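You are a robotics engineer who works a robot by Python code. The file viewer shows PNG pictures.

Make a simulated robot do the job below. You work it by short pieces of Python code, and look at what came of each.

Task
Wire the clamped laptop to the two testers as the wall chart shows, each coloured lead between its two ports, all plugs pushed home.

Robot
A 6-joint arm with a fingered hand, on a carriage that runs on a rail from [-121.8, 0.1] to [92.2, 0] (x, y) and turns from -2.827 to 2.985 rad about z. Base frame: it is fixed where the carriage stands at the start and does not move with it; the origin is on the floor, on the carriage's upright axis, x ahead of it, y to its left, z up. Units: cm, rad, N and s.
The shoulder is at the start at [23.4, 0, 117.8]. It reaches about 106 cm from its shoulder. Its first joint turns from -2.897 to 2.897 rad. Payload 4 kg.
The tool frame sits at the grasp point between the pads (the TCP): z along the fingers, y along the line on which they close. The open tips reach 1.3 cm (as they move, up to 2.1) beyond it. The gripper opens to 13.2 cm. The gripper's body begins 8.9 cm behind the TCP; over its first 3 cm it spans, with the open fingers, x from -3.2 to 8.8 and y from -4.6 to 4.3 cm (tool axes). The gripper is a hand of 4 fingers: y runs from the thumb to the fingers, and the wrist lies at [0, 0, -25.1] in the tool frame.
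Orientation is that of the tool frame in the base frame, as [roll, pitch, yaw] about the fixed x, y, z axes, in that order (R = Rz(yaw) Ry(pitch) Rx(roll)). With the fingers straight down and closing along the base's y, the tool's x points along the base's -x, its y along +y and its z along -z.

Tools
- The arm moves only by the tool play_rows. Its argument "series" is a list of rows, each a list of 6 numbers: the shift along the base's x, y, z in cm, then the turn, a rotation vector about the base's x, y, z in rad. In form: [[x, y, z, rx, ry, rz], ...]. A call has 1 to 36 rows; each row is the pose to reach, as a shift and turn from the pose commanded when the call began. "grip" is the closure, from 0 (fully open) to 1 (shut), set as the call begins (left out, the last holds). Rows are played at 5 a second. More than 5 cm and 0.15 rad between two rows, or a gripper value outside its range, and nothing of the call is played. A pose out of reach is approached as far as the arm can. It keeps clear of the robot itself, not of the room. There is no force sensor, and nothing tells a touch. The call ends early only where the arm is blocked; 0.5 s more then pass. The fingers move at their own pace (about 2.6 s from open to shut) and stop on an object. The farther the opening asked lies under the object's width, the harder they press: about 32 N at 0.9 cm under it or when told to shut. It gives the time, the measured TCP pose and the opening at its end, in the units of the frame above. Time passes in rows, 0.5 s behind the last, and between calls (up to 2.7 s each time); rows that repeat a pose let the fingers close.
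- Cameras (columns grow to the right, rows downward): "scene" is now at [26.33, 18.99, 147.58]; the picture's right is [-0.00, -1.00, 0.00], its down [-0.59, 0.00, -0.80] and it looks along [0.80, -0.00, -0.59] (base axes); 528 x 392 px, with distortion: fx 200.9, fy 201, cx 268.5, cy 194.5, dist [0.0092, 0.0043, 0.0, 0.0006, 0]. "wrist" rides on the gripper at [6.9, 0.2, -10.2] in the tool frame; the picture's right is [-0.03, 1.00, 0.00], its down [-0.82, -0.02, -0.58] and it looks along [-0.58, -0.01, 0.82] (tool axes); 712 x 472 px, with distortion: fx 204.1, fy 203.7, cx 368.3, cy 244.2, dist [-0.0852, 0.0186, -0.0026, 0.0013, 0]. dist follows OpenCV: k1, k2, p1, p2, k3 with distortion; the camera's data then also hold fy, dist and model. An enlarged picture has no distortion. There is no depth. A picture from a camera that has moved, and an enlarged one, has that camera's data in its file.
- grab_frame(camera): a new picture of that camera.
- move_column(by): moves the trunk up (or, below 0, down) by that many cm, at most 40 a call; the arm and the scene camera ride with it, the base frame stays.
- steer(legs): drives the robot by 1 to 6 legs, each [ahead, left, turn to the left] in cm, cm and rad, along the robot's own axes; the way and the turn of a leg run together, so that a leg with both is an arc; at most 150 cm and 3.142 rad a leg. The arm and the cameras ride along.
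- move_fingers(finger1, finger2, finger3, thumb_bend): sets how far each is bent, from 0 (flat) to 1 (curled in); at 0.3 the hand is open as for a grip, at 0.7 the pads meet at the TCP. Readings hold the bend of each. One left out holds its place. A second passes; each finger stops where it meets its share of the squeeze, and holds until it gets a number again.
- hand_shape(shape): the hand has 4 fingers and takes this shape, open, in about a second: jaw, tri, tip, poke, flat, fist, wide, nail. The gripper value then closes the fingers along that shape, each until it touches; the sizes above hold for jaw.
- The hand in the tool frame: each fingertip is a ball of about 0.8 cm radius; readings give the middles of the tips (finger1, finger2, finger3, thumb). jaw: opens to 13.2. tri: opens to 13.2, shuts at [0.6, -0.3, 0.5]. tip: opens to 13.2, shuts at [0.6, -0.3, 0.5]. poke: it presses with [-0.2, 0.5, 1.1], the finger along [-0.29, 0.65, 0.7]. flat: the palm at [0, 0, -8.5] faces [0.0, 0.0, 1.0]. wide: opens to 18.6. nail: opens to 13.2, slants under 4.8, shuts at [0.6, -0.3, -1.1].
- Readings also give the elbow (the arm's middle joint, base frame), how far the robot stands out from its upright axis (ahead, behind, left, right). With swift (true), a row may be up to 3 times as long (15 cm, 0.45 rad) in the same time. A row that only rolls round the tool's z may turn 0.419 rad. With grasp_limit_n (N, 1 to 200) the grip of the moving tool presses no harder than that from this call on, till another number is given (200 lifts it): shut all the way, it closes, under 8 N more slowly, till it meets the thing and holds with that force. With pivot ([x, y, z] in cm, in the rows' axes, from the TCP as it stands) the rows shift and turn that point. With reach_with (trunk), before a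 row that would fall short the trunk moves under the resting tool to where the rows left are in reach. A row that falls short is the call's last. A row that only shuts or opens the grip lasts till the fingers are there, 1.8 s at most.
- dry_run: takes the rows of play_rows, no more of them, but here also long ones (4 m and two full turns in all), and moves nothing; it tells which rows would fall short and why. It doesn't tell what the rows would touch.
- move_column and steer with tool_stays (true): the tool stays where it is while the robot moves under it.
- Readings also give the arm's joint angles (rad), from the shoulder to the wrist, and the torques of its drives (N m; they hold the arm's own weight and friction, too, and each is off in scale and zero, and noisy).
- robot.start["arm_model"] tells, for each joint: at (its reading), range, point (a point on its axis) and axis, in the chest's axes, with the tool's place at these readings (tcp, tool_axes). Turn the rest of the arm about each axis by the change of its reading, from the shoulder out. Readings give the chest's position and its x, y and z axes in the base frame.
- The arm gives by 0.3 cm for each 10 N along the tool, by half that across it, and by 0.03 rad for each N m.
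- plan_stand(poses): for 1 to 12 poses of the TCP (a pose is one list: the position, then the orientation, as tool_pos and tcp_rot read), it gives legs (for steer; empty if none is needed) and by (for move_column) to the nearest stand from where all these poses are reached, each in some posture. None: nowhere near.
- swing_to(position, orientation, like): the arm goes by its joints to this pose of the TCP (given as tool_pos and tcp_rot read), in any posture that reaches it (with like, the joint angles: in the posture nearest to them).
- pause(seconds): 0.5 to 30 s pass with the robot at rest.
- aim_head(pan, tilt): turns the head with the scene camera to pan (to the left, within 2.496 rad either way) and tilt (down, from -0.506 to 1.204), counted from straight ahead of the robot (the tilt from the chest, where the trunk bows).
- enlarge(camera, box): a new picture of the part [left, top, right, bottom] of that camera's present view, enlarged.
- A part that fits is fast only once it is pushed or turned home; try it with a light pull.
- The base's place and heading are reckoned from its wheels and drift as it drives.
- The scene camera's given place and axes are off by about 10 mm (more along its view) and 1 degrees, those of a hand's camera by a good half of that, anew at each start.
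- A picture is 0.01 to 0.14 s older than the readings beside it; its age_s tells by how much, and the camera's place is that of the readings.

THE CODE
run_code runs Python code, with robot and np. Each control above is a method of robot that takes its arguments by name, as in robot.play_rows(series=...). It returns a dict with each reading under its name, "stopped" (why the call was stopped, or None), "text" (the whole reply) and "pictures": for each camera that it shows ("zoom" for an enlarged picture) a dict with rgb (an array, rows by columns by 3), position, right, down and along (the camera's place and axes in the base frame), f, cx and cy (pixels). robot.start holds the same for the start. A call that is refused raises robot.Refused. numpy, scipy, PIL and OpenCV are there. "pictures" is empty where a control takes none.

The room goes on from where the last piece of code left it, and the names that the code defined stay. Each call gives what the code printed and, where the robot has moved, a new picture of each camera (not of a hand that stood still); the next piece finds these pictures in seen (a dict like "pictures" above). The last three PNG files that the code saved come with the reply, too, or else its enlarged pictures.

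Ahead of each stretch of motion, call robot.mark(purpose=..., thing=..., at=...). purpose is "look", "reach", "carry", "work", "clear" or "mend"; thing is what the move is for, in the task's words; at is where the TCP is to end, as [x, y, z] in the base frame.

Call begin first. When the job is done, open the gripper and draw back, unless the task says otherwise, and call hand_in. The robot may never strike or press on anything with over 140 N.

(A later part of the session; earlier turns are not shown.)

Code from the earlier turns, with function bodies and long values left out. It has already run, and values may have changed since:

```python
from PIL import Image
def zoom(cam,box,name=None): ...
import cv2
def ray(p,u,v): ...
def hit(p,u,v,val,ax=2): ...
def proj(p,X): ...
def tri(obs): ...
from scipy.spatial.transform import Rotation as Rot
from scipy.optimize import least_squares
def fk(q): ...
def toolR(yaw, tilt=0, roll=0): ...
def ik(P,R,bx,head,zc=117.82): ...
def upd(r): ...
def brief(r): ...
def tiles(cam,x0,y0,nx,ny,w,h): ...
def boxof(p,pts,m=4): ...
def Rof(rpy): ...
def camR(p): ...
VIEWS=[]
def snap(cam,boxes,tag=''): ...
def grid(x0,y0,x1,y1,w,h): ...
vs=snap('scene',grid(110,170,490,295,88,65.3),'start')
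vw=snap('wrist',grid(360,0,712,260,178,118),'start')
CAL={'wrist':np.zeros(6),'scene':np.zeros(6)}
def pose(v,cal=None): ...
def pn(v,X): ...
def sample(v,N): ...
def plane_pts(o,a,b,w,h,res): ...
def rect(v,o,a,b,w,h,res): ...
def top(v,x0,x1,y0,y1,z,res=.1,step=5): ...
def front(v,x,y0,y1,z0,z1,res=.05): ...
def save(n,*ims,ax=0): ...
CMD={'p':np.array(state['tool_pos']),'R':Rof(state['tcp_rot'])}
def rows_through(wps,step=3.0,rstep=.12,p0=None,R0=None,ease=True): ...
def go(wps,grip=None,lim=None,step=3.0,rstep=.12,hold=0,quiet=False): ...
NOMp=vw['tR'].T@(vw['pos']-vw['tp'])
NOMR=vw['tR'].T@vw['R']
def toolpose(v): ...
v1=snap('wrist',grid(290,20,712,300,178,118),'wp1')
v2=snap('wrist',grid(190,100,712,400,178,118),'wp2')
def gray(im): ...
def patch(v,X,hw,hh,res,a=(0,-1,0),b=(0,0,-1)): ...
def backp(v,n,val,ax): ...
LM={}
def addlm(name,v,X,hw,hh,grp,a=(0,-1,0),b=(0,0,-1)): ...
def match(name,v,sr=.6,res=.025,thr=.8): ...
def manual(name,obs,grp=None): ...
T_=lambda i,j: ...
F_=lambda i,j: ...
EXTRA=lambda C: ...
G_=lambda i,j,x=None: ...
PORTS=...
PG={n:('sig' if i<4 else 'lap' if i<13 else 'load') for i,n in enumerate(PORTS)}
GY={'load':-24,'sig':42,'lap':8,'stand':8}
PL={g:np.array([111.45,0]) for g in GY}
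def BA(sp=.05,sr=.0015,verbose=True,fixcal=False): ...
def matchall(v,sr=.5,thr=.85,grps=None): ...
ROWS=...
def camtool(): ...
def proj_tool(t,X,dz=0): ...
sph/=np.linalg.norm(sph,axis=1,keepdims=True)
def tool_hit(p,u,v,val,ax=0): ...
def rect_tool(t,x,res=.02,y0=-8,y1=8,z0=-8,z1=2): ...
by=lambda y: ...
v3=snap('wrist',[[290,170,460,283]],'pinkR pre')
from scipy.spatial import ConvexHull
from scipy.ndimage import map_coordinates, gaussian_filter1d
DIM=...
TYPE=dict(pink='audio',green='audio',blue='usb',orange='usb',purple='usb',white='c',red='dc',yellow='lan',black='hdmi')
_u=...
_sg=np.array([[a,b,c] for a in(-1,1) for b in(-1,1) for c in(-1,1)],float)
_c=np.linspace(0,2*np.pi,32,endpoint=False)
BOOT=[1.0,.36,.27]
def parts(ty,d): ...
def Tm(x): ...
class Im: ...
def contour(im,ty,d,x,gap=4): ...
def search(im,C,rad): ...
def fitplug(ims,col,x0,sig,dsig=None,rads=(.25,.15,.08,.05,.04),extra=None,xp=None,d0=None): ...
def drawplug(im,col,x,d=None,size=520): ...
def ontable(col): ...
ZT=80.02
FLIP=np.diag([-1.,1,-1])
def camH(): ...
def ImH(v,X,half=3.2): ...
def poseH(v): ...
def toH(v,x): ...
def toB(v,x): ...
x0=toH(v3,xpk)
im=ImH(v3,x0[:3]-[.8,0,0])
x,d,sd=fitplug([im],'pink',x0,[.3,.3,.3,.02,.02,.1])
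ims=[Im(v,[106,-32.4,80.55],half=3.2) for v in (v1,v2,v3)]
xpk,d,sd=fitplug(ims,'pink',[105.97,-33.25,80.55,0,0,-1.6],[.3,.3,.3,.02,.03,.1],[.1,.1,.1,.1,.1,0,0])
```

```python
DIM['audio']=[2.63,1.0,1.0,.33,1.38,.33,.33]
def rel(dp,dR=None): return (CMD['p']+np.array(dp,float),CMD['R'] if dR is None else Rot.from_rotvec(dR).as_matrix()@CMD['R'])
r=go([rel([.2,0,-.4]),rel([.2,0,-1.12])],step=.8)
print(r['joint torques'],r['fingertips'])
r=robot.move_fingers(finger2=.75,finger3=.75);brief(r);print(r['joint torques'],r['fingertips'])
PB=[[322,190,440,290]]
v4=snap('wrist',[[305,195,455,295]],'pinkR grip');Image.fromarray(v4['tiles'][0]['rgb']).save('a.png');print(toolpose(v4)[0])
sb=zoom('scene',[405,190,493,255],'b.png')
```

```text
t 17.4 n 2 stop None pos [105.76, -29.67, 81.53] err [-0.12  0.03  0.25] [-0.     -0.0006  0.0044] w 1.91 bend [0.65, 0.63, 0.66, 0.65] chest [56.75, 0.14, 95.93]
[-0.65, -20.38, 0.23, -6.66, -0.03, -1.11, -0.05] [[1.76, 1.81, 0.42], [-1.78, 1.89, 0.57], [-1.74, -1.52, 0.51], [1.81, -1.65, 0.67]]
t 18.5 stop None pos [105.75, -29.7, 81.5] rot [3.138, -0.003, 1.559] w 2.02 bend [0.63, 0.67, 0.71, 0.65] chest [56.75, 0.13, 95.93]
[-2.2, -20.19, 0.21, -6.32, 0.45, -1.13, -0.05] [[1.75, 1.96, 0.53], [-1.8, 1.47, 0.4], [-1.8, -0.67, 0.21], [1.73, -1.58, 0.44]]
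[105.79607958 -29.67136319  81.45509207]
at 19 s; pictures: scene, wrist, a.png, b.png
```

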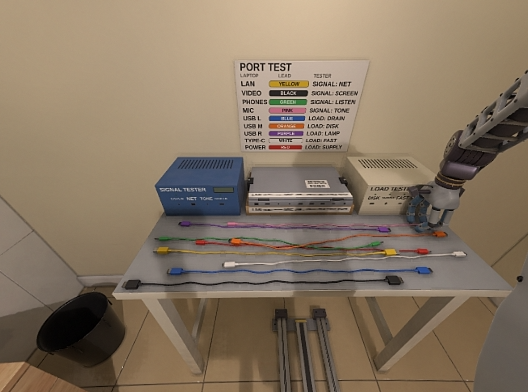

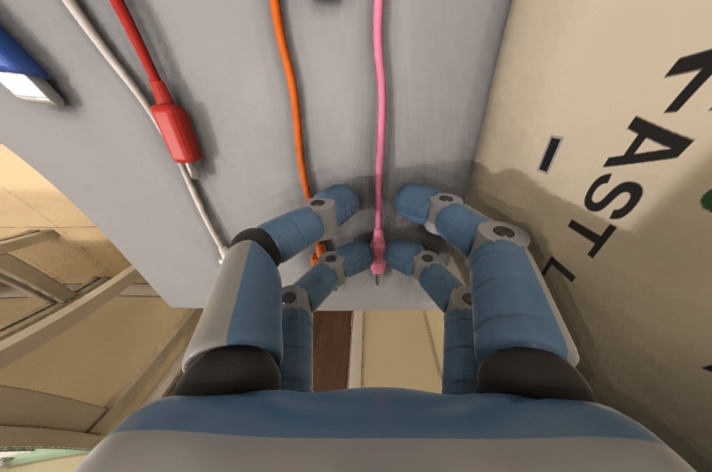

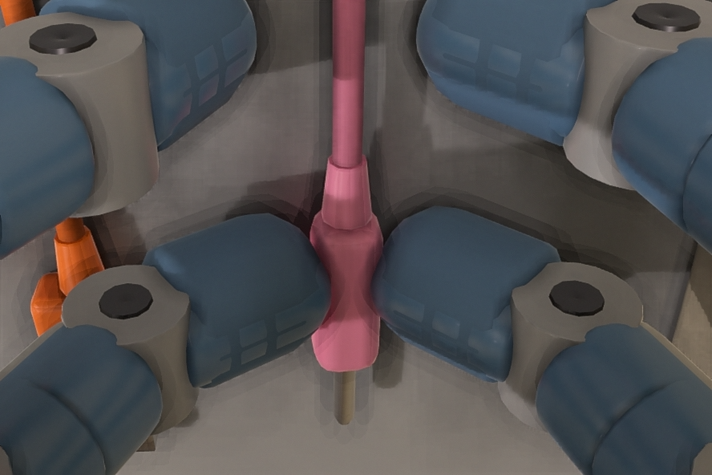

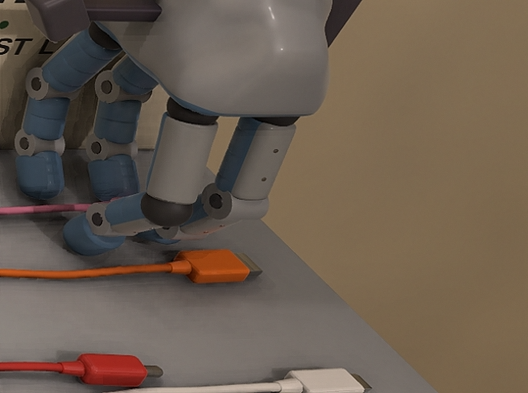

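```python
robot.mark(purpose='carry',thing='pink lead, right plug, to MIC',at=[106,11.4,86])
r=go([rel([-.1,0,.8]),rel([-.5,0,2.4])],step=.8)
print(r['joint torques'],r['fingertips'])
v5=snap('wrist',[[305,195,455,295]],'pinkR lift');Image.fromarray(v5['tiles'][0]['rgb']).save('a.png');print(toolpose(v5)[0])
sb=zoom('scene',[405,185,493,250],'b.png')
```

```text
t 20.0 n 5 stop None pos [105.18, -29.95, 83.83] err [-0.2  -0.25  0.15] [ 0.001  -0.0016  0.0014] w 2.01 bend [0.63, 0.67, 0.71, 0.65] chest [56.78, 0.13, 95.92]
[-0.31, -22.04, 0.05, -7.31, -0.04, 0.01, -0.13] [[1.75, 1.96, 0.53], [-1.8, 1.47, 0.4], [-1.8, -0.67, 0.21], [1.73, -1.58, 0.44]]
[105.23311646 -29.93309352  83.82423764]
at 20 s; pictures: scene, wrist, a.png, b.png
```

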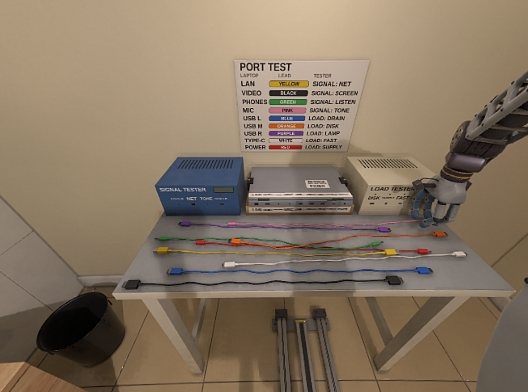

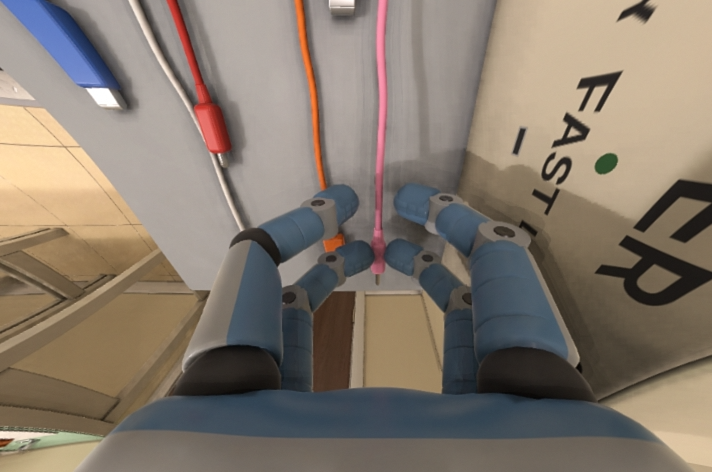

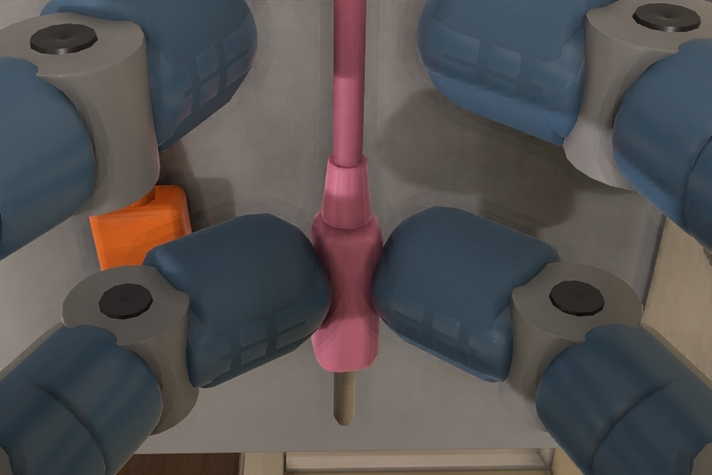

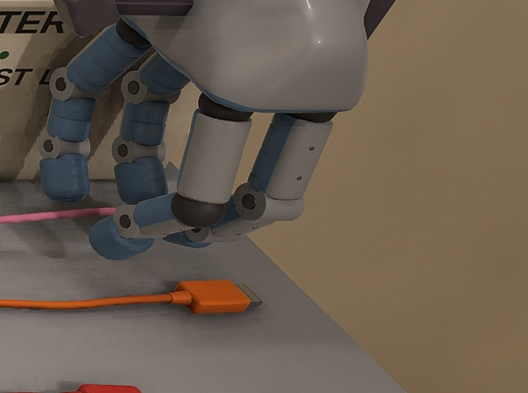

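```python
def fingermask(im,tips,frame=None):
    im.ex=[]
    for c in (tips[1],tips[2]):
        c=FLIP@np.array(c);sg=np.sign(c[1]-(tips[1][1]+tips[2][1])/2)
        P=np.r_[c+sph[:600]*[1.0,.8,.8],c+np.array([0,1.5*sg,1.6])+sph[:600]*[1.05,.85,.85]]
        if frame is not None: P=P@frame[1].T+frame[0]
        u=im.pr(P);im.ex.append(u[ConvexHull(u).vertices].astype(np.float32))
def inhand(v,col,x0,sig,name=None,xp=None,rads=(.25,.15,.08,.05,.04),dsig=None):
    im=ImH(v,np.array(x0[:3])-[.7,0,0]);fingermask(im,v['tips'])
    x,d,sd=fitplug([im],col,x0,sig,xp=xp,rads=rads,dsig=dsig)
    t,R=Tm(x);print(col,'in hand',x.round(3),'sd',sd[:6].round(3),'tip',(t+R[:,0]*d[4]).round(3),d.round(3) if dsig is not None else '')
    if name: save(name,drawplug(im,col,x,d))
    return x
x0=toH(v4,[106.1,-33.29,80.62,0,0,-1.59]);print(x0.round(3))
xa=inhand(v4,'pink',x0,[.3,.3,.05,.01,.02,.1],'a.png')
xb=inhand(v5,'pink',xa,[.3,.3,.3,.01,.1,.1],'b.png')
xh=inhand(v5,'pink',xa,[.3,.3,.03,.01,.02,.1])
def handfor(xh,X,yaw=-.002,pitch=0,roll=None):
    # hand pose that puts the body's front at X with the nose level along +x
    t,Q=Tm(xh);Rw=Rot.from_euler('xyz',[xh[3] if roll is None else roll,pitch,yaw]).as_matrix();RH=Rw@Q.T
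    return np.array(X)-RH@t,RH@FLIP
P=LM['MIC']['X'];pe,Re=handfor(xh,P+[-1.38-2.2,0,.6]);print(pe,Rot.from_matrix(Re@FLIP).as_euler('xyz'))
r=go([([103.5,-28,87],toolR(-1.45),2),([100,-20,89],toolR(-.95)),([99,-8,89],toolR(-.4)),([100.5,5,88.5],toolR(-.08)),(pe+[-1.5,-1.5,.6],Re,2.5),(pe,Re,1.2)])
```

```text
[ 3.618  0.344 -0.824 -0.004 -0.004 -0.007]
pink in hand [ 3.554  0.45  -0.804 -0.005 -0.019  0.009] sd [0.035 0.004 0.037 0.01  0.009 0.002] tip [ 4.933  0.462 -0.778] 
pink in hand [ 3.561  0.444 -0.799 -0.007 -0.028  0.005] sd [0.055 0.004 0.058 0.01  0.01  0.002] tip [ 4.941  0.45  -0.76 ] 
pink in hand [ 3.56   0.443 -0.8   -0.007 -0.027  0.005] sd [0.027 0.003 0.027 0.01  0.008 0.002] tip [ 4.94   0.45  -0.762] 
[104.36842613  10.87192879  86.72618985] [-0.00013453  0.02692604 -0.0069968 ]
t 24.9 n 23 stop None pos [104.35, 10.94, 86.64] err [-0.02  0.07 -0.09] [ 0.0017  0.0031 -0.0006] w 2.01 bend [0.63, 0.67, 0.71, 0.65] chest [56.78, 0.13, 95.92]
at 25 s; pictures: scene, wrist, a.png, b.png
```

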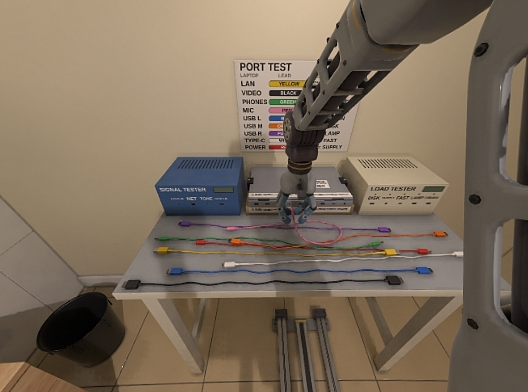

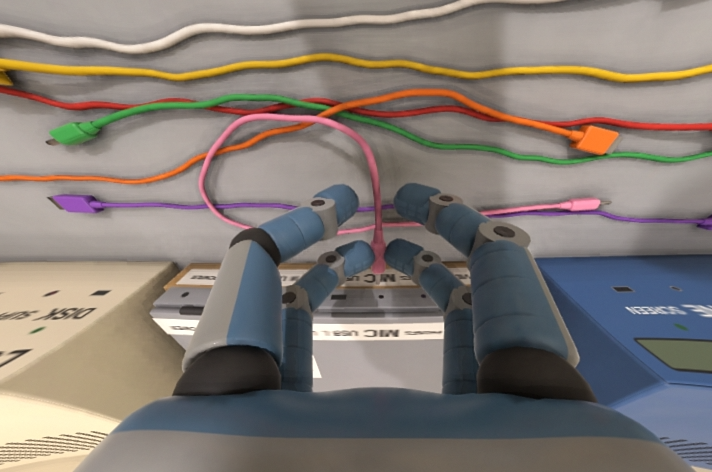

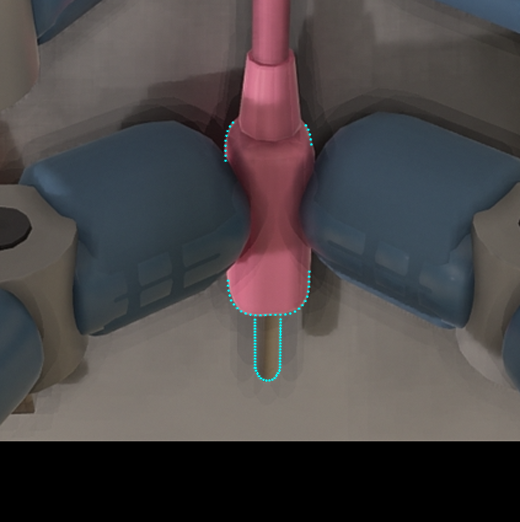

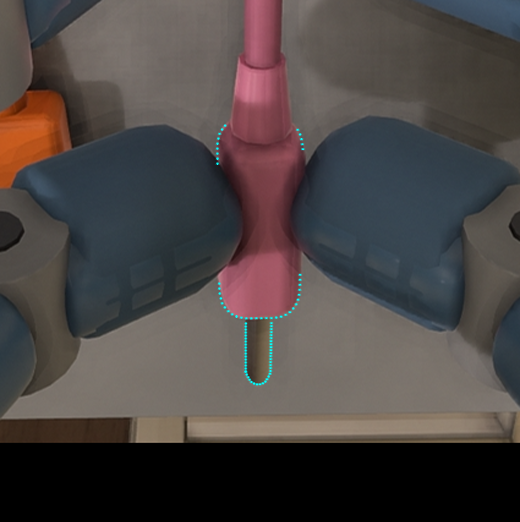

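```python
v6=snap('wrist',[[319,235,437,313]]+grid(0,245,712,363,178,118)+[[0,330,178,448],[534,330,712,448]],'MIC pre')
Image.fromarray(v6['tiles'][0]['rgb']).save('a.png')
print(matchall(v6));res=BA()
for n in PORTS: print(n,LM[n]['X'].round(2),list(LM[n]['obs']))
save('b.png',front(v6,111.46,-15,35,80,92,.035))
xh2=inhand(v6,'pink',xh,[.3,.3,.05,.01,.05,.1],'c.png')
```

```text
18
cost 42.5 obs 213 rms 0.49 med 0.21
wrist [-0.2562  0.3513  0.2026  0.0035  0.0023 -0.0161] [0.0385 0.2638 0.3723 0.0014 0.0012 0.0015]
  cam in tool [  6.58  -0.08 -10.27]
scene [-0.2538 -0.2041  0.2945  0.0138  0.0165  0.0039] [0.1253 0.3906 0.285  0.0024 0.0023 0.0018]
{'load': [111.3955, -0.001], 'sig': [111.2975, -0.0033], 'lap': [111.3465, -0.0008], 'stand': [111.6275, -0.0027]}
0 start [-0.0006 -0.0005  0.0003  0.0001  0.0001  0.    ] 98
1 start [ 0.036   0.0445 -0.0469 -0.0018 -0.0005 -0.    ] 41
2 wp1 [-0.0108 -0.0414  0.0079  0.0011  0.0009  0.0009] 34
3 wp2 [-0.0064  0.0375 -0.0543  0.0018  0.0006  0.002 ] 19
4 pinkR pre [ 0.0095 -0.0494  0.0802 -0.0004 -0.0004 -0.0004] 3
7 MIC pre [-0.0309  0.0123  0.015  -0.0007 -0.0007 -0.0029] 18
bad []
LISTEN [111.28  47.31  85.19] [0]
NET [111.29  42.71  85.19] [0]
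TONE [111.31  38.13  85.22] [0, 7]
SCREEN [111.32  33.54  85.21] [0, 7]
LAN [111.34  22.35  85.21] [0]
VIDEO [111.34  18.75  85.21] [0]
PHONES [111.34  15.14  85.21] [0, 1, 7]
MIC [111.34  11.55  85.21] [0, 1, 7]
USBL [111.35   7.95  85.2 ] [0, 1, 7]
USBM [111.35   4.33  85.2 ] [0, 1]
USBR [111.35   0.75  85.21] [0, 1, 2]
TYPEC [111.35  -2.84  85.21] [0, 1, 2]
POWER [111.36  -6.44  85.21] [0, 1, 2, 7]
DISK [111.36 -15.31  85.22] [0, 2, 7]
SUPPLY [111.38 -19.9   85.2 ] [0, 1, 7]
FAST [111.38 -24.55  85.2 ] [0, 1, 3, 4]
LAMP [111.39 -29.1   85.2 ] [0, 1, 2]
DRAIN [111.39 -33.75  85.2 ] [0, 1, 2, 3]
pink in hand [ 3.553  0.42  -0.79  -0.009 -0.015  0.013] sd [0.031 0.003 0.033 0.01  0.007 0.002] tip [ 4.933  0.437 -0.77 ]
at 25 s; pictures: a.png, b.png, c.png
```

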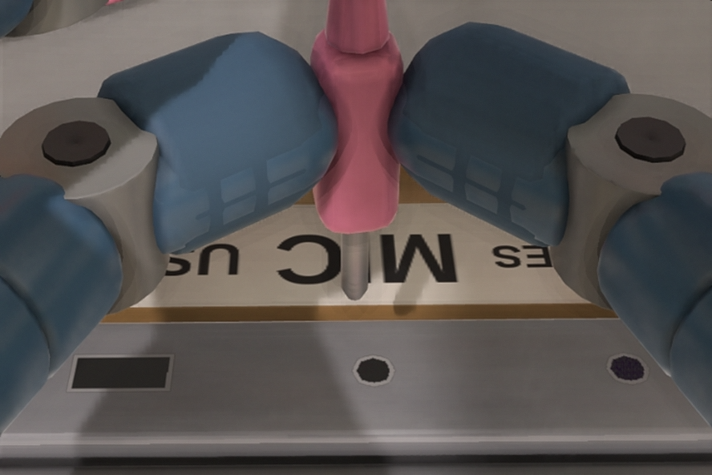

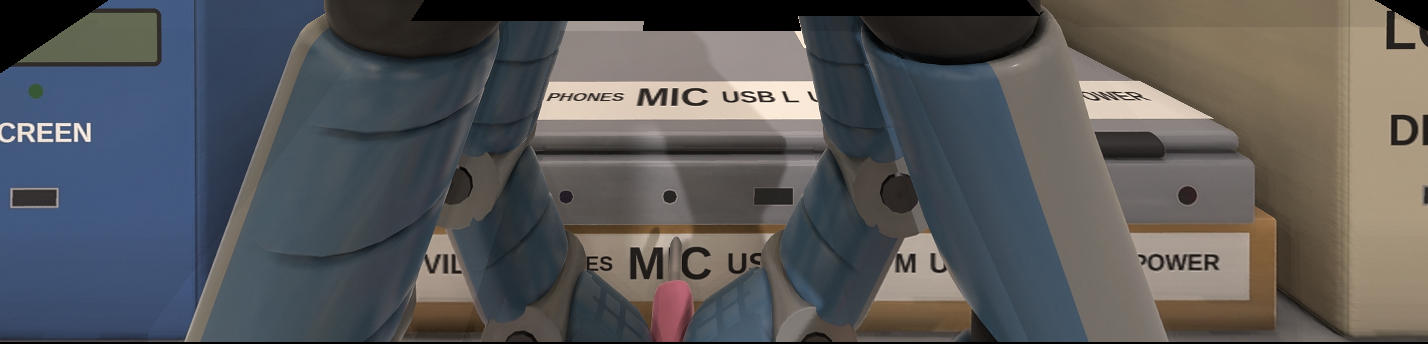

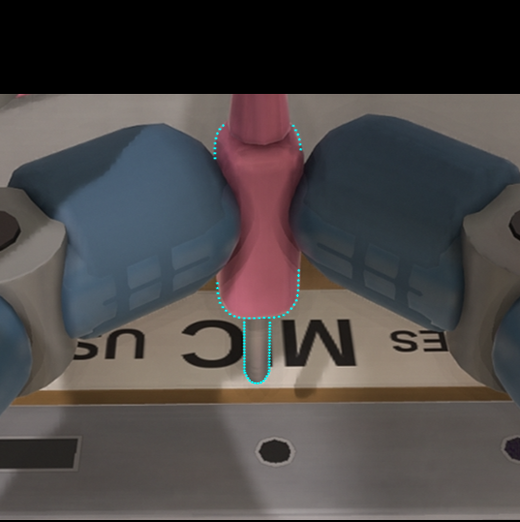

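```python
PT=dict(LISTEN='audio',NET='lan',TONE='audio',SCREEN='hdmi',LAN='lan',VIDEO='hdmi',PHONES='audio',MIC='audio',USBL='usb',USBM='usb',USBR='usb',TYPEC='c',POWER='dc',DISK='usb',SUPPLY='dc',FAST='c',LAMP='usb',DRAIN='usb')
ims=[]
for n,v in [('MIC',v6),('PHONES',v6),('USBL',v6),('POWER',v6),('SCREEN',v6),('FAST',v4 if False else v3),('NET',vs)]:
    I,_=patch(v,LM[n]['X'],1.0,.8,.01);ims.append(I)
    g=cv2.GaussianBlur(gray(I),(0,0),1.5);c=g[75:86,95:106].mean();th=c+.45*(np.percentile(g,90)-c)*.6
    _,lab,st,ce=cv2.connectedComponentsWithStats((g<th).astype(np.uint8));k=lab[80,100];print(n,st[k,2:4]*.01,((ce[k]-[100,80])*.01).round(3))
save('a.png',*ims,ax=1)
```

```text
MIC [0.44 0.42] [-0.018 -0.031]
PHONES [0.44 0.42] [-0.023 -0.022]
USBL [1.32 0.57] [-0.025 -0.036]
POWER [0.64 0.62] [-0.025 -0.051]
SCREEN [1.49 0.53] [-0.037 -0.004]
FAST [0.95 0.35] [-0.033 -0.063]
NET [1.3  0.86] [-0.036 -0.032]
at 25 s; pictures: a.png
```

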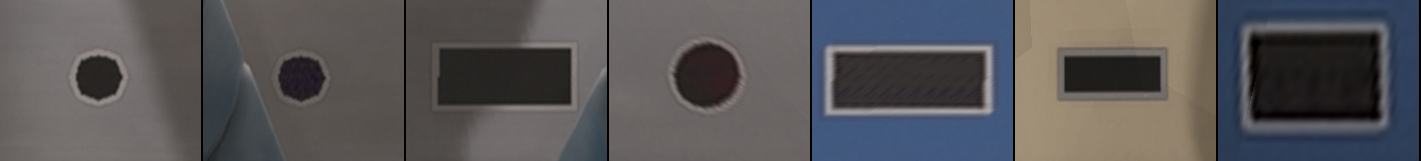

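```python
PS=dict(audio=(.45,.45),usb=(1.32,.56),dc=(.65,.65),hdmi=(1.5,.55),c=(.95,.36),lan=(1.29,.9))
def ptemplate(n,res,blur):
    w,h=PS[PT[n]];nx=int((w/2+.16)/res);ny=int((h/2+.16)/res);S=4
    i,j=np.meshgrid((np.arange((2*nx+1)*S)+.5)/S-nx-.5,(np.arange((2*ny+1)*S)+.5)/S-ny-.5);i=i*res;j=j*res
    d=np.hypot(i,j)-w/2 if PT[n] in('audio','dc') else np.maximum(abs(i)-w/2,abs(j)-h/2)
    rim,bg={'sig':(150,75),'lap':(140,120),'load':(105,140)}[PG[n]]
    T=np.where(d<0,35,np.where(d<.07,rim,bg)).astype(np.float32);T=cv2.resize(T,(2*nx+1,2*ny+1),interpolation=cv2.INTER_AREA)
    return cv2.GaussianBlur(T,(0,0),blur)
_match0=match
USED=set()
def match(name,v,sr=.6,res=.025,thr=.8):
    if name not in PORTS: return _match0(name,v,sr,res,thr)
    if name in v.get('used',()): return None,0
    L=LM[name];res=.0125;T=ptemplate(name,res,1.5 if v['cam']=='wrist' else 2.5)
    I,mi=patch(v,L['X'],(T.shape[1]//2)*res+sr,(T.shape[0]//2)*res+sr,res)
    if I is None or not mi.any(): return None,0
    c=cv2.matchTemplate(cv2.GaussianBlur(gray(I),(0,0),1),T,cv2.TM_CCOEFF_NORMED);j,i=np.unravel_index(np.argmax(c),c.shape);s=c[j,i]
    if s<thr or i in(0,c.shape[1]-1) or j in(0,c.shape[0]-1) or not mi[j:j+T.shape[0],i:i+T.shape[1]].all(): return None,s
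    di=.5*(c[j,i-1]-c[j,i+1])/(c[j,i-1]-2*s+c[j,i+1]);dj=.5*(c[j-1,i]-c[j+1,i])/(c[j-1,i]-2*s+c[j+1,i])
    return pn(v,L['X']+np.array([0,-(i+di-(c.shape[1]-1)/2)*res,-(j+dj-(c.shape[0]-1)/2)*res])),s
for n in PORTS:
    LM[n]['ref']=-1;o,s=match(n,vs,.3)
    if o is None: print(n,s)
    else: LM[n]['obs'][0]=o
for n in [n for n in LM if n.startswith('m_') and LM[n]['grp']=='load']: del LM[n]
PL['stand'][0]=111.63
_src=None
print([matchall(v,.3) for v in (vw,v1,v2,v3,v6)])
# the stand's label lies a little behind the port face: drop the tight tie between the planes
def BA(sp=.05,sr=.0015,verbose=True):
    grps=list(GY);ng=len(grps)
    names=[n for n,L in LM.items() if len(L['obs'])>=2 or L['grp'] in grps]
    vid=sorted({i for n in names for i in LM[n]['obs']})
    x0=np.r_[CAL['wrist'],CAL['scene'],np.concatenate([VIEWS[i].get('d',np.zeros(6)) for i in vid]),np.concatenate([LM[n]['X'] for n in names]),np.concatenate([PL[g] for g in grps])]
    nv=len(vid);nn=len(names);ix={i:k for k,i in enumerate(vid)};ov=[];ol=[];on=[];ow=[]
    for k,n in enumerate(names):
        for i,o in LM[n]['obs'].items():
            ov.append(ix[i]);ol.append(k);on.append(o);dist=np.linalg.norm(LM[n]['X']-VIEWS[i]['pos'])
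            ow.append(1/np.hypot((.06 if LM[n].get('man') else .005)/dist,.00025))
    ov=np.array(ov);ol=np.array(ol);on=np.array(on);ow=np.array(ow)
    R0=np.array([VIEWS[i]['R'] for i in vid]);P0=np.array([VIEWS[i]['pos'] for i in vid]);ci=np.array([0 if VIEWS[i]['cam']=='wrist' else 1 for i in vid])
    gi=[(k,grps.index(LM[n]['grp'])) for k,n in enumerate(names) if LM[n]['grp'] in grps];gk=np.array([g[0] for g in gi]);gg=np.array([g[1] for g in gi]);gy=np.array(list(GY.values()))
    rws=[([names.index(n) for n in row if n in names],(.06 if row[0].startswith('m_') else .01)) for row in ROWS]
    def f(x,parts=False):
        C=x[:12].reshape(2,6);D=x[12:12+6*nv].reshape(nv,6);X=x[12+6*nv:12+6*nv+3*nn].reshape(nn,3);pl=x[-2*ng:].reshape(ng,2)
        R=R0@Rot.from_rotvec(C[ci,3:]).as_matrix()@Rot.from_rotvec(D[:,3:]).as_matrix();P=P0+np.einsum('nij,nj->ni',R0,C[ci,:3]+D[:,:3])
        Y=np.einsum('ni,nij->nj',X[ol]-P[ov],R[ov]);e=(Y[:,:2]/Y[:,2:]-on)*ow[:,None]
        en=np.linalg.norm(e,axis=1,keepdims=True)+1e-6;e2=e*np.sqrt(np.log1p((en/2.5)**2))*2.5/en
        if parts: return e
        ex=[(X[gk,0]-pl[gg,0]-pl[gg,1]*(X[gk,1]-gy[gg]))/.012,(pl[:,0]-111.45)/3,(pl[:3,0]-pl[:3,0].mean())/.1,pl[:,1]/.02,(pl[:,1]-pl[:,1].mean())/.002]
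        for ks,sg in rws:
            if len(ks)>1: ex.append((X[ks,2]-X[ks,2].mean())/sg)
        return np.r_[e2.ravel(),(C[0]/[.5,.5,.5,.01,.01,.01]),(C[1]/[1,1,1.5,.017,.017,.017]),(D/[sp,sp,sp,sr,sr,sr]).ravel(),np.concatenate(ex),EXTRA(C)]
    s=least_squares(f,x0,x_scale=np.r_[[1,1,1,.02,.02,.02]*(2+nv),np.ones(3*nn),[1,.02]*ng],max_nfev=25);x=s.x
    CAL['wrist']=x[:6].copy();CAL['scene']=x[6:12].copy()
    for k,i in enumerate(vid): VIEWS[i]['d']=x[12+6*k:18+6*k].copy()
    for k,n in enumerate(names): LM[n]['X']=x[12+6*nv+3*k:15+6*nv+3*k].copy()
    for k,g in enumerate(grps): PL[g]=x[-2*ng:].reshape(ng,2)[k].copy()
    e=np.linalg.norm(f(x,True),axis=1)
    if verbose:
        print('cost',round(s.cost,1),'obs',len(e),'rms',np.sqrt((e**2).mean()).round(2),'med',np.median(e).round(2))
        print('wrist',CAL['wrist'].round(4),'cam in tool',(NOMp+NOMR@CAL['wrist'][:3]).round(2),'scene',CAL['scene'].round(4));print({k:v.round(4).tolist() for k,v in PL.items()})
        for i in vid[-8:]: print(i,VIEWS[i]['tag'],VIEWS[i]['d'].round(4),int((ov==ix[i]).sum()))
        print('bad',[(names[ol[k]],vid[ov[k]],round(float(e[k]),1)) for k in np.where(e>4)[0]])
    return [(names[ol[k]],vid[ov[k]],e[k]) for k in range(len(e))]
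EXTRA=lambda C:np.array([((NOMp+NOMR@C[0,:3])[2]+10.25)/.05])
res=BA()
for n in PORTS: print(n,LM[n]['X'].round(3),list(LM[n]['obs']))
ims=[Im(v,[106,-32.4,80.7],half=3.2) for v in (v1,v2,v3)]
xpk,d,sd=fitplug(ims,'pink',[106,-33.25,80.7,0,0,-1.6],[.3,.3,.3,.02,.03,.1],[.1,.1,.1,.1,.1,0,0]);print(xpk.round(3),d.round(3))
print(toH(v4,xpk).round(3))
xh2=inhand(v6,'pink',xh,[.3,.3,.3,.01,.05,.1])
```

```text
[30, 29, 10, 3, 18]
cost 46.3 obs 201 rms 0.52 med 0.25
wrist [-0.2646  0.3446  0.2185  0.004   0.0028 -0.0158] cam in tool [  6.58  -0.09 -10.25] scene [-0.2536 -0.2402  0.3398  0.0132  0.0168  0.0042]
{'load': [111.3912, -0.001], 'sig': [111.3171, -0.0018], 'lap': [111.3329, -0.0013], 'stand': [111.6456, -0.001]}
0 start [-0.0006 -0.0006  0.0004  0.0001  0.0001  0.    ] 91
1 start [ 0.0319  0.0398 -0.0418 -0.0021 -0.0004 -0.0001] 37
2 wp1 [-0.009  -0.047   0.0066  0.0007  0.0009  0.0009] 36
3 wp2 [-0.0131  0.046  -0.0542  0.0027  0.001   0.0019] 16
4 pinkR pre [ 0.0162 -0.057   0.0815 -0.     -0.0003 -0.0003] 3
7 MIC pre [-0.0287  0.0218  0.01   -0.0012 -0.0011 -0.0027] 18
bad []
LISTEN [111.305  47.312  85.22 ] [0]
NET [111.314  42.718  85.221] [0]
TONE [111.317  38.132  85.223] [0, 7]
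SCREEN [111.327  33.544  85.224] [0, 7]
LAN [111.313  22.341  85.255] [0]
VIDEO [111.318  18.746  85.255] [0]
PHONES [111.324  15.149  85.255] [0, 1, 7]
MIC [111.328  11.556  85.255] [0, 1, 7]
USBL [111.335   7.962  85.253] [0, 1, 7]
USBM [111.338   4.347  85.25 ] [0, 1]
USBR [111.34    0.773  85.259] [0, 1, 2]
TYPEC [111.344  -2.816  85.258] [0, 1, 2]
POWER [111.356  -6.414  85.259] [0, 1, 2, 7]
DISK [111.36  -15.311  85.26 ] [0, 2, 7]
SUPPLY [111.376 -19.91   85.259] [0, 1, 7, 3]
FAST [111.372 -24.506  85.256] [0, 1, 3, 4]
LAMP [111.38  -29.106  85.257] [0, 1, 2]
DRAIN [111.383 -33.71   85.26 ] [0, 1, 2, 3]
[105.987 -33.276  80.597  -0.001  -0.007  -1.586] [2.667 1.004 0.998 0.361 1.381 0.33  0.33 ]
[ 3.605  0.231 -0.847 -0.005 -0.01  -0.003]
pink in hand [ 3.465  0.418 -0.725 -0.009 -0.012  0.009] sd [0.055 0.004 0.057 0.01  0.008 0.002] tip [ 4.845  0.431 -0.709]
at 25 s; pictures: none, as the robot has not moved
```

```python
DIM['audio']=[2.66,1.0,1.0,.35,1.38,.33,.33]
def localize(v,sr=.4,show=True):
    v.pop('d',None);v['used']=set(USED)
    for it in range(2):
        c=matchall(v,sr if it==0 else .2)
        ns=[n for n,L in LM.items() if v['id'] in L['obs']]
        if not ns: print('no marks');v['d']=np.zeros(6);return
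        X=np.array([LM[n]['X'] for n in ns]);O=np.array([LM[n]['obs'][v['id']] for n in ns]);D=np.linalg.norm(X-v['pos'],axis=1)
        w=1/np.hypot(np.array([.01 if len(LM[n]['obs'])>2 else .02 for n in ns])/D,.0003)
        def f(d):
            v['d']=d;e=(pn(v,X)-O)*w[:,None];en=np.linalg.norm(e,axis=1,keepdims=True)+1e-6
            return np.r_[(e*np.sqrt(np.log1p((en/2)**2))*2/en).ravel(),d[:3]/.06,d[3:]/.002]
        s=least_squares(f,np.zeros(6),x_scale=[1,1,1,.03,.03,.03]);v['d']=s.x
    e=np.linalg.norm((pn(v,X)-O)*w[:,None],axis=1)
    if show: print('loc',len(ns),'d',s.x.round(3),'res',np.round(np.sort(e)[[len(e)//2,-1]],1),[n for n in ns if n in PORTS])
def report(v,col,xh,port):
    xb=toB(v,xh);t,R=Tm(xb);tip=t+R[:,0]*DIM[TYPE[col]][4];P=LM[port]['X']
    print('tip-port',(tip-P).round(3),'front-port',(t-P).round(3),'rpy',xb[3:].round(3));return tip-P
def aim(v,col,xh,port,gap,dy=0,dz=0,rot=True):
    ty=TYPE[col];n=DIM[ty][4];p,R=poseH(v)
    if rot:
        Rw=Rot.from_euler('xyz',[toB(v,xh)[3] if ty in('audio','dc') else 0,0,.001]).as_matrix();Rn=Rw@Tm(xh)[1].T
    else: Rn=R
    t,Q=Tm(xh);pn_=LM[port]['X']+[-gap,dy,dz]-Rn@(t+Q[:,0]*n)
    return CMD['p']+pn_-p,Rn@R.T@CMD['R']
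xh=inhand(v6,'pink',[3.55,.42,-.83,0,-.01,.01],[.3,.3,.04,.01,.015,.1])
report(v6,'pink',xh,'MIC')
w=aim(v6,'pink',xh,'MIC',.3);print(w[0]-CMD['p'])
r=go([(w[0]+[-.5,0,0],w[1]),w],step=1.0)
NEAR=[[319,235,437,313],[0,245,178,363],[534,245,712,363],[280,290,476,420]]
v7=snap('wrist',NEAR,'MIC near');Image.fromarray(v7['tiles'][0]['rgb']).save('a.png')
localize(v7);xh=inhand(v7,'pink',xh,[.3,.3,.02,.01,.01,.1],'b.png');report(v7,'pink',xh,'MIC');print(poseH(v7)[0]-CMD['p'])
```

```text
pink in hand [ 3.555  0.419 -0.805 -0.003 -0.007  0.013] sd [0.028 0.003 0.03  0.01  0.006 0.002] tip [ 4.935  0.437 -0.796] 
tip-port [-1.968 -0.299  0.519] front-port [-3.348 -0.305  0.544] rpy [-0.001  0.018  0.004]
[ 1.6511072   0.31446071 -0.60914541]
t 25.9 n 3 stop None pos [105.93, 11.17, 86.13] err [-0.09 -0.02  0.01] [ 0.0025 -0.0017  0.0025] w 2.01 bend [0.63, 0.67, 0.71, 0.65] chest [56.78, 0.13, 95.92]
loc 7 d [ 0.063 -0.165  0.125  0.001 -0.    -0.003] res [0.3 0.5] ['SCREEN', 'POWER', 'DISK', 'SUPPLY']
pink in hand [ 3.544  0.424 -0.799 -0.006 -0.007  0.015] sd [0.017 0.003 0.018 0.01  0.005 0.002] tip [ 4.924  0.444 -0.789] 
tip-port [-0.337 -0.018  0.124] front-port [-1.717 -0.026  0.121] rpy [-0.004 -0.002  0.006]
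[ 0.04763152 -0.05190731  0.07325555]
at 26 s; pictures: scene, wrist, a.png, b.png
```

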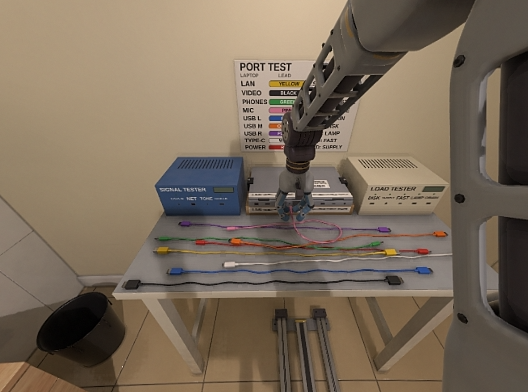

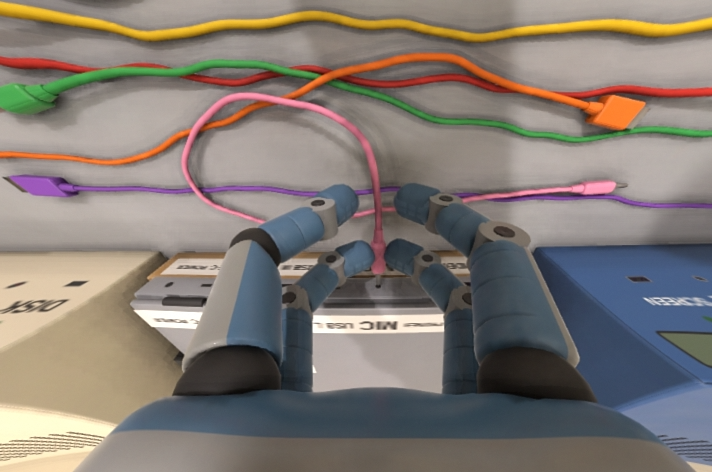

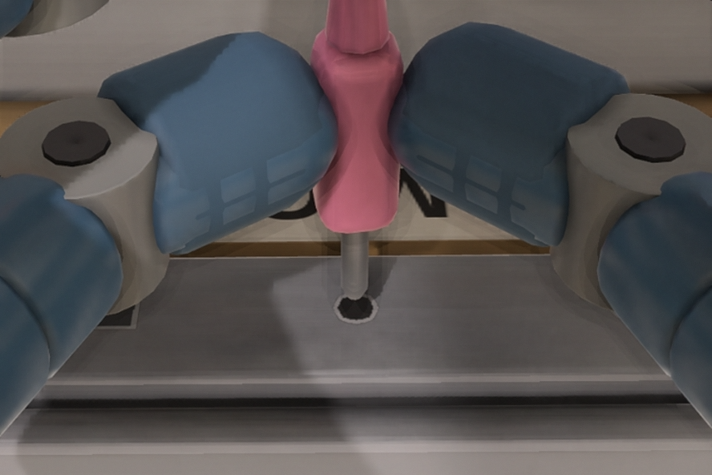

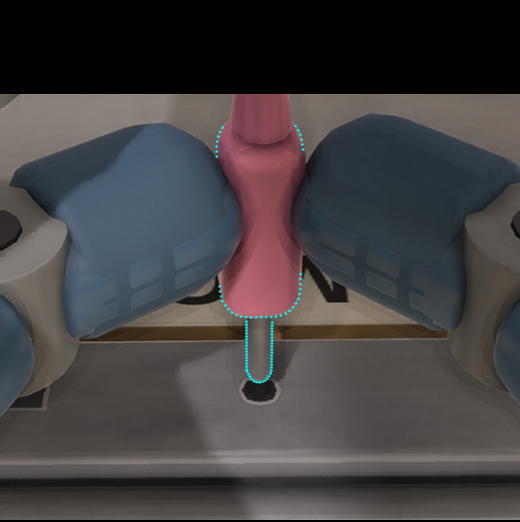

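```python
def overlay(v,port,col=None,xh=None,size=600,half=1.6):
    P=LM[port]['X'];im=Im(v,P+[-.4,0,0],half=half);k=size/im.rgb.shape[0];o=cv2.resize(im.rgb,None,fx=k,fy=k,interpolation=cv2.INTER_CUBIC)
    w,h=PS[PT[port]]
    if PT[port] in('audio','dc'): Q=np.c_[np.zeros(32),w/2*np.cos(_c),w/2*np.sin(_c)]
    else: Q=np.array([[0,a,b] for a in np.linspace(-w/2,w/2,13) for b in(-h/2,h/2)]+[[0,a,b] for b in np.linspace(-h/2,h/2,6) for a in(-w/2,w/2)])
    for u in im.pr(P+Q): cv2.circle(o,tuple(np.round(((u+.5)*k-.5)*8).astype(int).tolist()),6,(255,255,0),-1,cv2.LINE_AA,3)
    if col:
        C,_=contour(im,TYPE[col],DIM[TYPE[col]],toB(v,xh),gap=max(3,8/k))
        for c in C: cv2.circle(o,tuple(np.round(((c[4]+.5)*k-.5)*8).astype(int).tolist()),6,(0,255,255),-1,cv2.LINE_AA,3)
    return o
save('a.png',overlay(v7,'MIC','pink',xh))
for z in (87.3,87.6):
  save('b.png' if z<87.4 else 'c.png',*[top(v,110.5,116,-10,26,z,.03,0) for v in (vs,vw,v6,v7)])
```

```text
at 26 s; pictures: a.png, b.png, c.png
```

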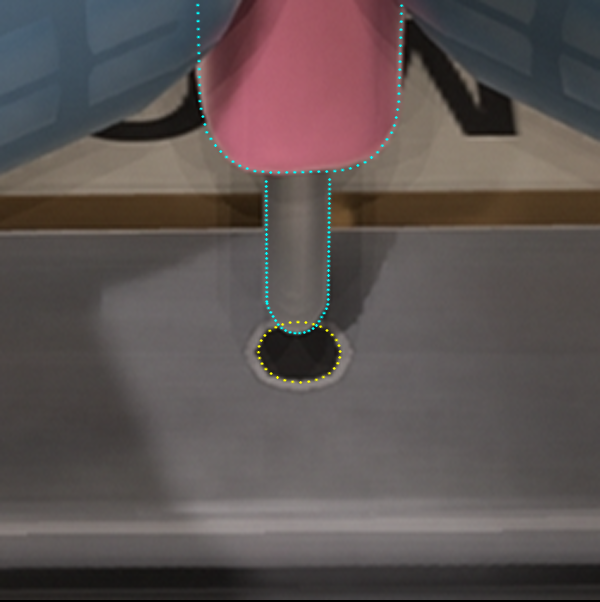

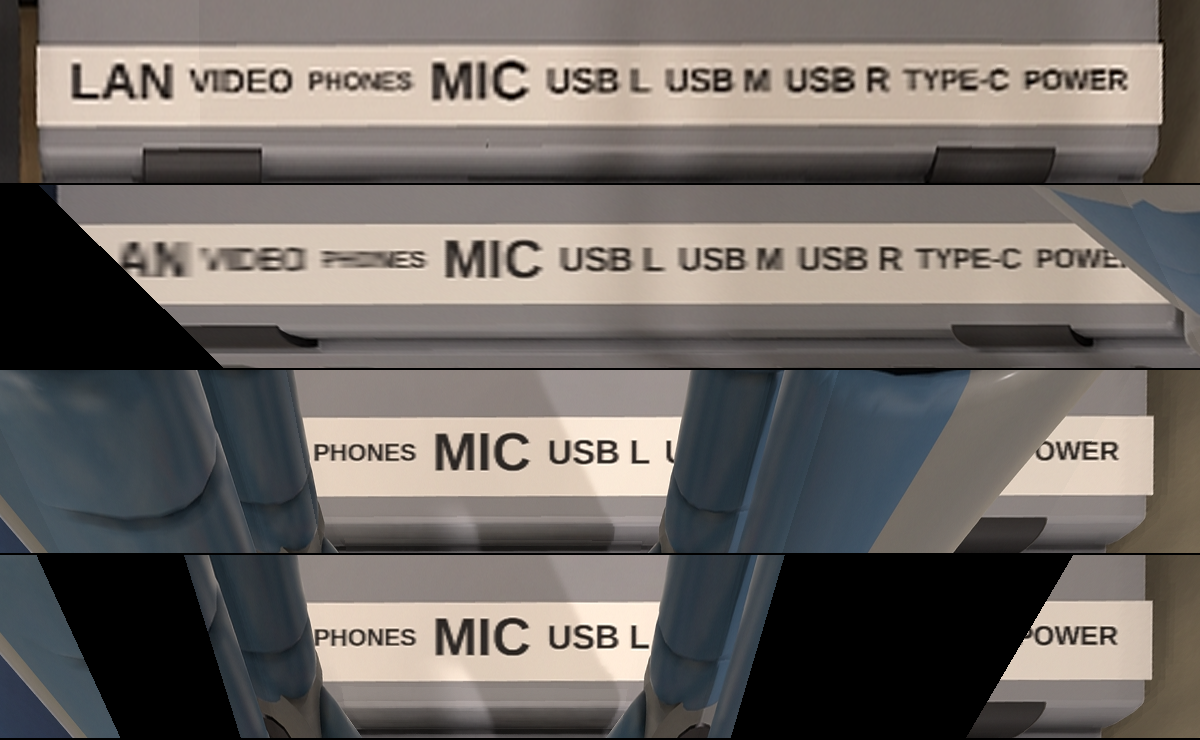

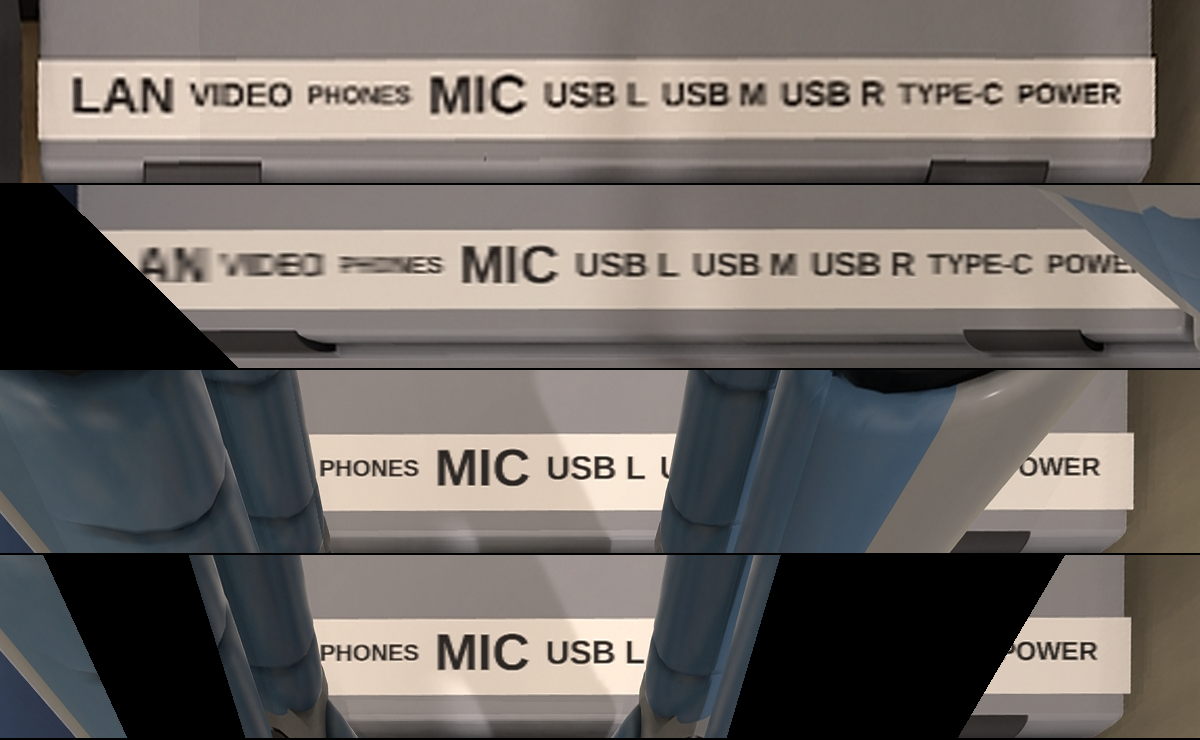

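```python
tl=[]
for k,i in enumerate(range(100,1120,52)):
    X=np.array([116-80*.03,26-i*.03,87.3]);X=backp(vs,pn(vs,X),87.08,2)
    addlm('tl%d'%k,vs,X,1.0,.75,'top',a=(0,-1,0),b=(-1,0,0));tl.append('tl%d'%k)
ROWS.append(tl)
print([matchall(v,.35) for v in (vw,v1,v6,v7)]);res=BA()
print(np.array([LM[n]['X'] for n in tl]).round(2)[::4],LM['MIC']['X'])
xh=inhand(v7,'pink',xh,[.3,.3,.02,.01,.01,.1]);report(v7,'pink',xh,'MIC')
xh6=inhand(v6,'pink',xh,[.3,.3,.02,.01,.01,.1]);report(v6,'pink',xh6,'MIC')
```

```text
[46, 35, 25, 14]
cost 57.3 obs 261 rms 0.49 med 0.23
wrist [-0.256   0.3539  0.2246  0.0046  0.0026 -0.0154] cam in tool [  6.57  -0.08 -10.25] scene [-0.1885 -0.3272  0.322   0.0131  0.0162  0.0053]
{'load': [111.3908, 0.0002], 'sig': [111.3824, -0.0006], 'lap': [111.3743, 0.0002], 'stand': [111.6847, 0.0003]}
0 start [-0.0005 -0.0008  0.0004  0.0001  0.0001  0.    ] 108
1 start [ 0.0341  0.0365 -0.0362 -0.0025 -0.0004  0.0007] 53
2 wp1 [-0.009  -0.0238  0.0015  0.0008  0.0008  0.0014] 42
3 wp2 [-0.0138  0.0633 -0.0784  0.0028  0.0006  0.002 ] 16
4 pinkR pre [ 0.0141 -0.0403  0.0538  0.     -0.0003 -0.0002] 3
7 MIC pre [-0.0621  0.0821 -0.0294 -0.0015 -0.0007 -0.0021] 25
8 MIC near [ 0.0341 -0.1139  0.0905  0.0004  0.0001 -0.0021] 14
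bad []
[[113.91  23.02  87.08]
 [113.97  16.72  87.13]
 [113.95  10.43  87.13]
 [113.94   4.16  87.13]
 [113.93  -2.11  87.13]] [111.37453963  11.53017841  85.30461209]
pink in hand [ 3.537  0.429 -0.793 -0.01  -0.005  0.014] sd [0.017 0.003 0.018 0.01  0.005 0.002] tip [ 4.916  0.448 -0.786] 
tip-port [-0.358 -0.015  0.147] front-port [-1.738 -0.022  0.145] rpy [-0.007 -0.001  0.005]
pink in hand [ 3.538  0.423 -0.789 -0.013 -0.004  0.012] sd [0.017 0.003 0.018 0.01  0.005 0.002] tip [ 4.918  0.44  -0.784] 
tip-port [-2.001 -0.3    0.551] front-port [-3.381 -0.304  0.58 ] rpy [-0.011  0.021  0.003]
at 26 s; pictures: none, as the robot has not moved
```

```python
robot.mark(purpose='work',thing='pink lead, plug into MIC',at=[107.9,11.2,86])
r=go([rel([.1,.015,-.14]),rel([.75,.015,-.14])],step=.4);print(r['joint torques'],r['fingertips'])
v8=snap('wrist',NEAR,'MIC enter')
localize(v8);xh8=inhand(v8,'pink',xh,[.3,.3,.02,.01,.02,.1]);report(v8,'pink',xh8,'MIC')
save('a.png',overlay(v8,'MIC','pink',xh8),v8['tiles'][0]['rgb'],ax=1)
```

```text
t 26.8 n 3 stop None pos [106.7, 11.07, 86.06] err [-0.07 -0.13  0.08] [ 0.0025 -0.0017  0.0025] w 2.01 bend [0.63, 0.67, 0.72, 0.65] chest [56.77, 0.13, 95.92]
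[-0.2, -19.35, 0.29, -7.29, -0.14, -0.54, -0.14] [[1.75, 1.96, 0.53], [-1.8, 1.47, 0.4], [-1.8, -0.67, 0.21], [1.73, -1.58, 0.44]]
loc 12 d [-0.043  0.155 -0.011 -0.001  0.002 -0.   ] res [0.2 0.4] ['SCREEN', 'POWER', 'DISK']
pink in hand [ 3.488  0.439 -0.791 -0.015  0.001  0.018] sd [0.021 0.003 0.018 0.01  0.014 0.002] tip [ 4.868  0.464 -0.792] 
tip-port [0.358 0.012 0.013] front-port [-1.022 -0.001  0.019] rpy [-0.012  0.004  0.009]
at 27 s; pictures: scene, wrist, a.png
```

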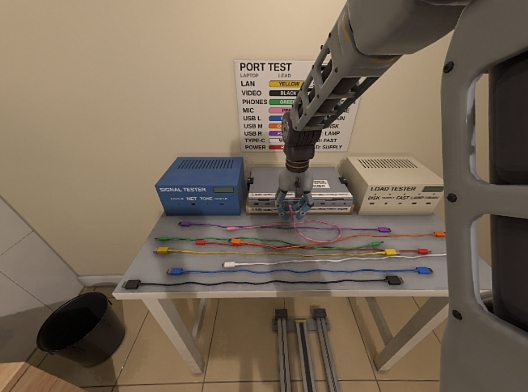

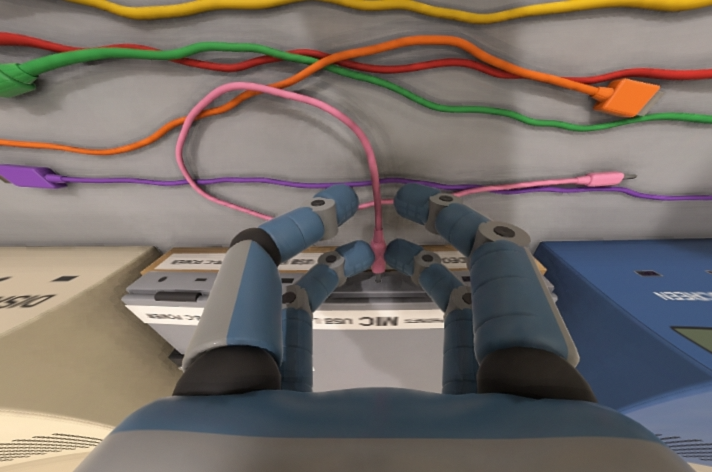

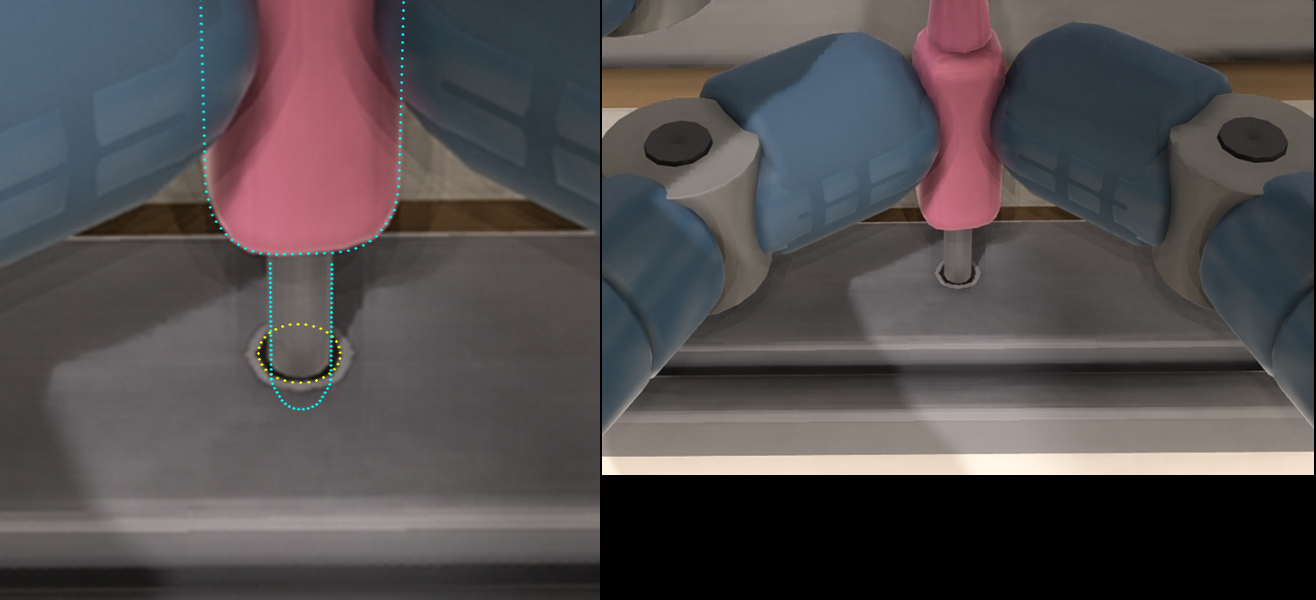

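```python
r=go([rel([1.2,0,0])],step=.4,hold=1);print(r['joint torques'],r['fingertips'])
v9=snap('wrist',NEAR,'MIC home');USED.add('MIC')
localize(v9);xh9=inhand(v9,'pink',xh8,[.3,.3,.02,.01,.02,.1]);report(v9,'pink',xh9,'MIC')
save('a.png',overlay(v9,'MIC','pink',xh9),v9['tiles'][0]['rgb'],ax=1)
sb=zoom('scene',[255,180,343,245],'b.png')
```

```text
t 27.8 n 4 stop None pos [107.81, 11.1, 86.02] err [-0.16 -0.1   0.04] [ 0.0025 -0.0007  0.0045] w 2.01 bend [0.63, 0.68, 0.73, 0.65] chest [56.77, 0.13, 95.92]
[0.26, -19.74, 0.39, -8.35, -0.32, -1.01, -0.06] [[1.75, 1.96, 0.53], [-1.79, 1.25, 0.39], [-1.85, -0.5, 0.01], [1.73, -1.58, 0.44]]
loc 8 d [ 0.025  0.1    0.016 -0.002 -0.     0.001] res [0.2 0.3] ['SCREEN', 'POWER', 'DISK']
pink in hand [ 3.403  0.457 -0.792 -0.015  0.013  0.016] sd [0.021 0.017 0.02  0.01  0.011 0.008] tip [ 4.783  0.478 -0.81 ] 
tip-port [ 1.353 -0.044 -0.094] front-port [-0.027 -0.056 -0.067] rpy [-0.012  0.019  0.009]
at 28 s; pictures: scene, wrist, a.png, b.png
```

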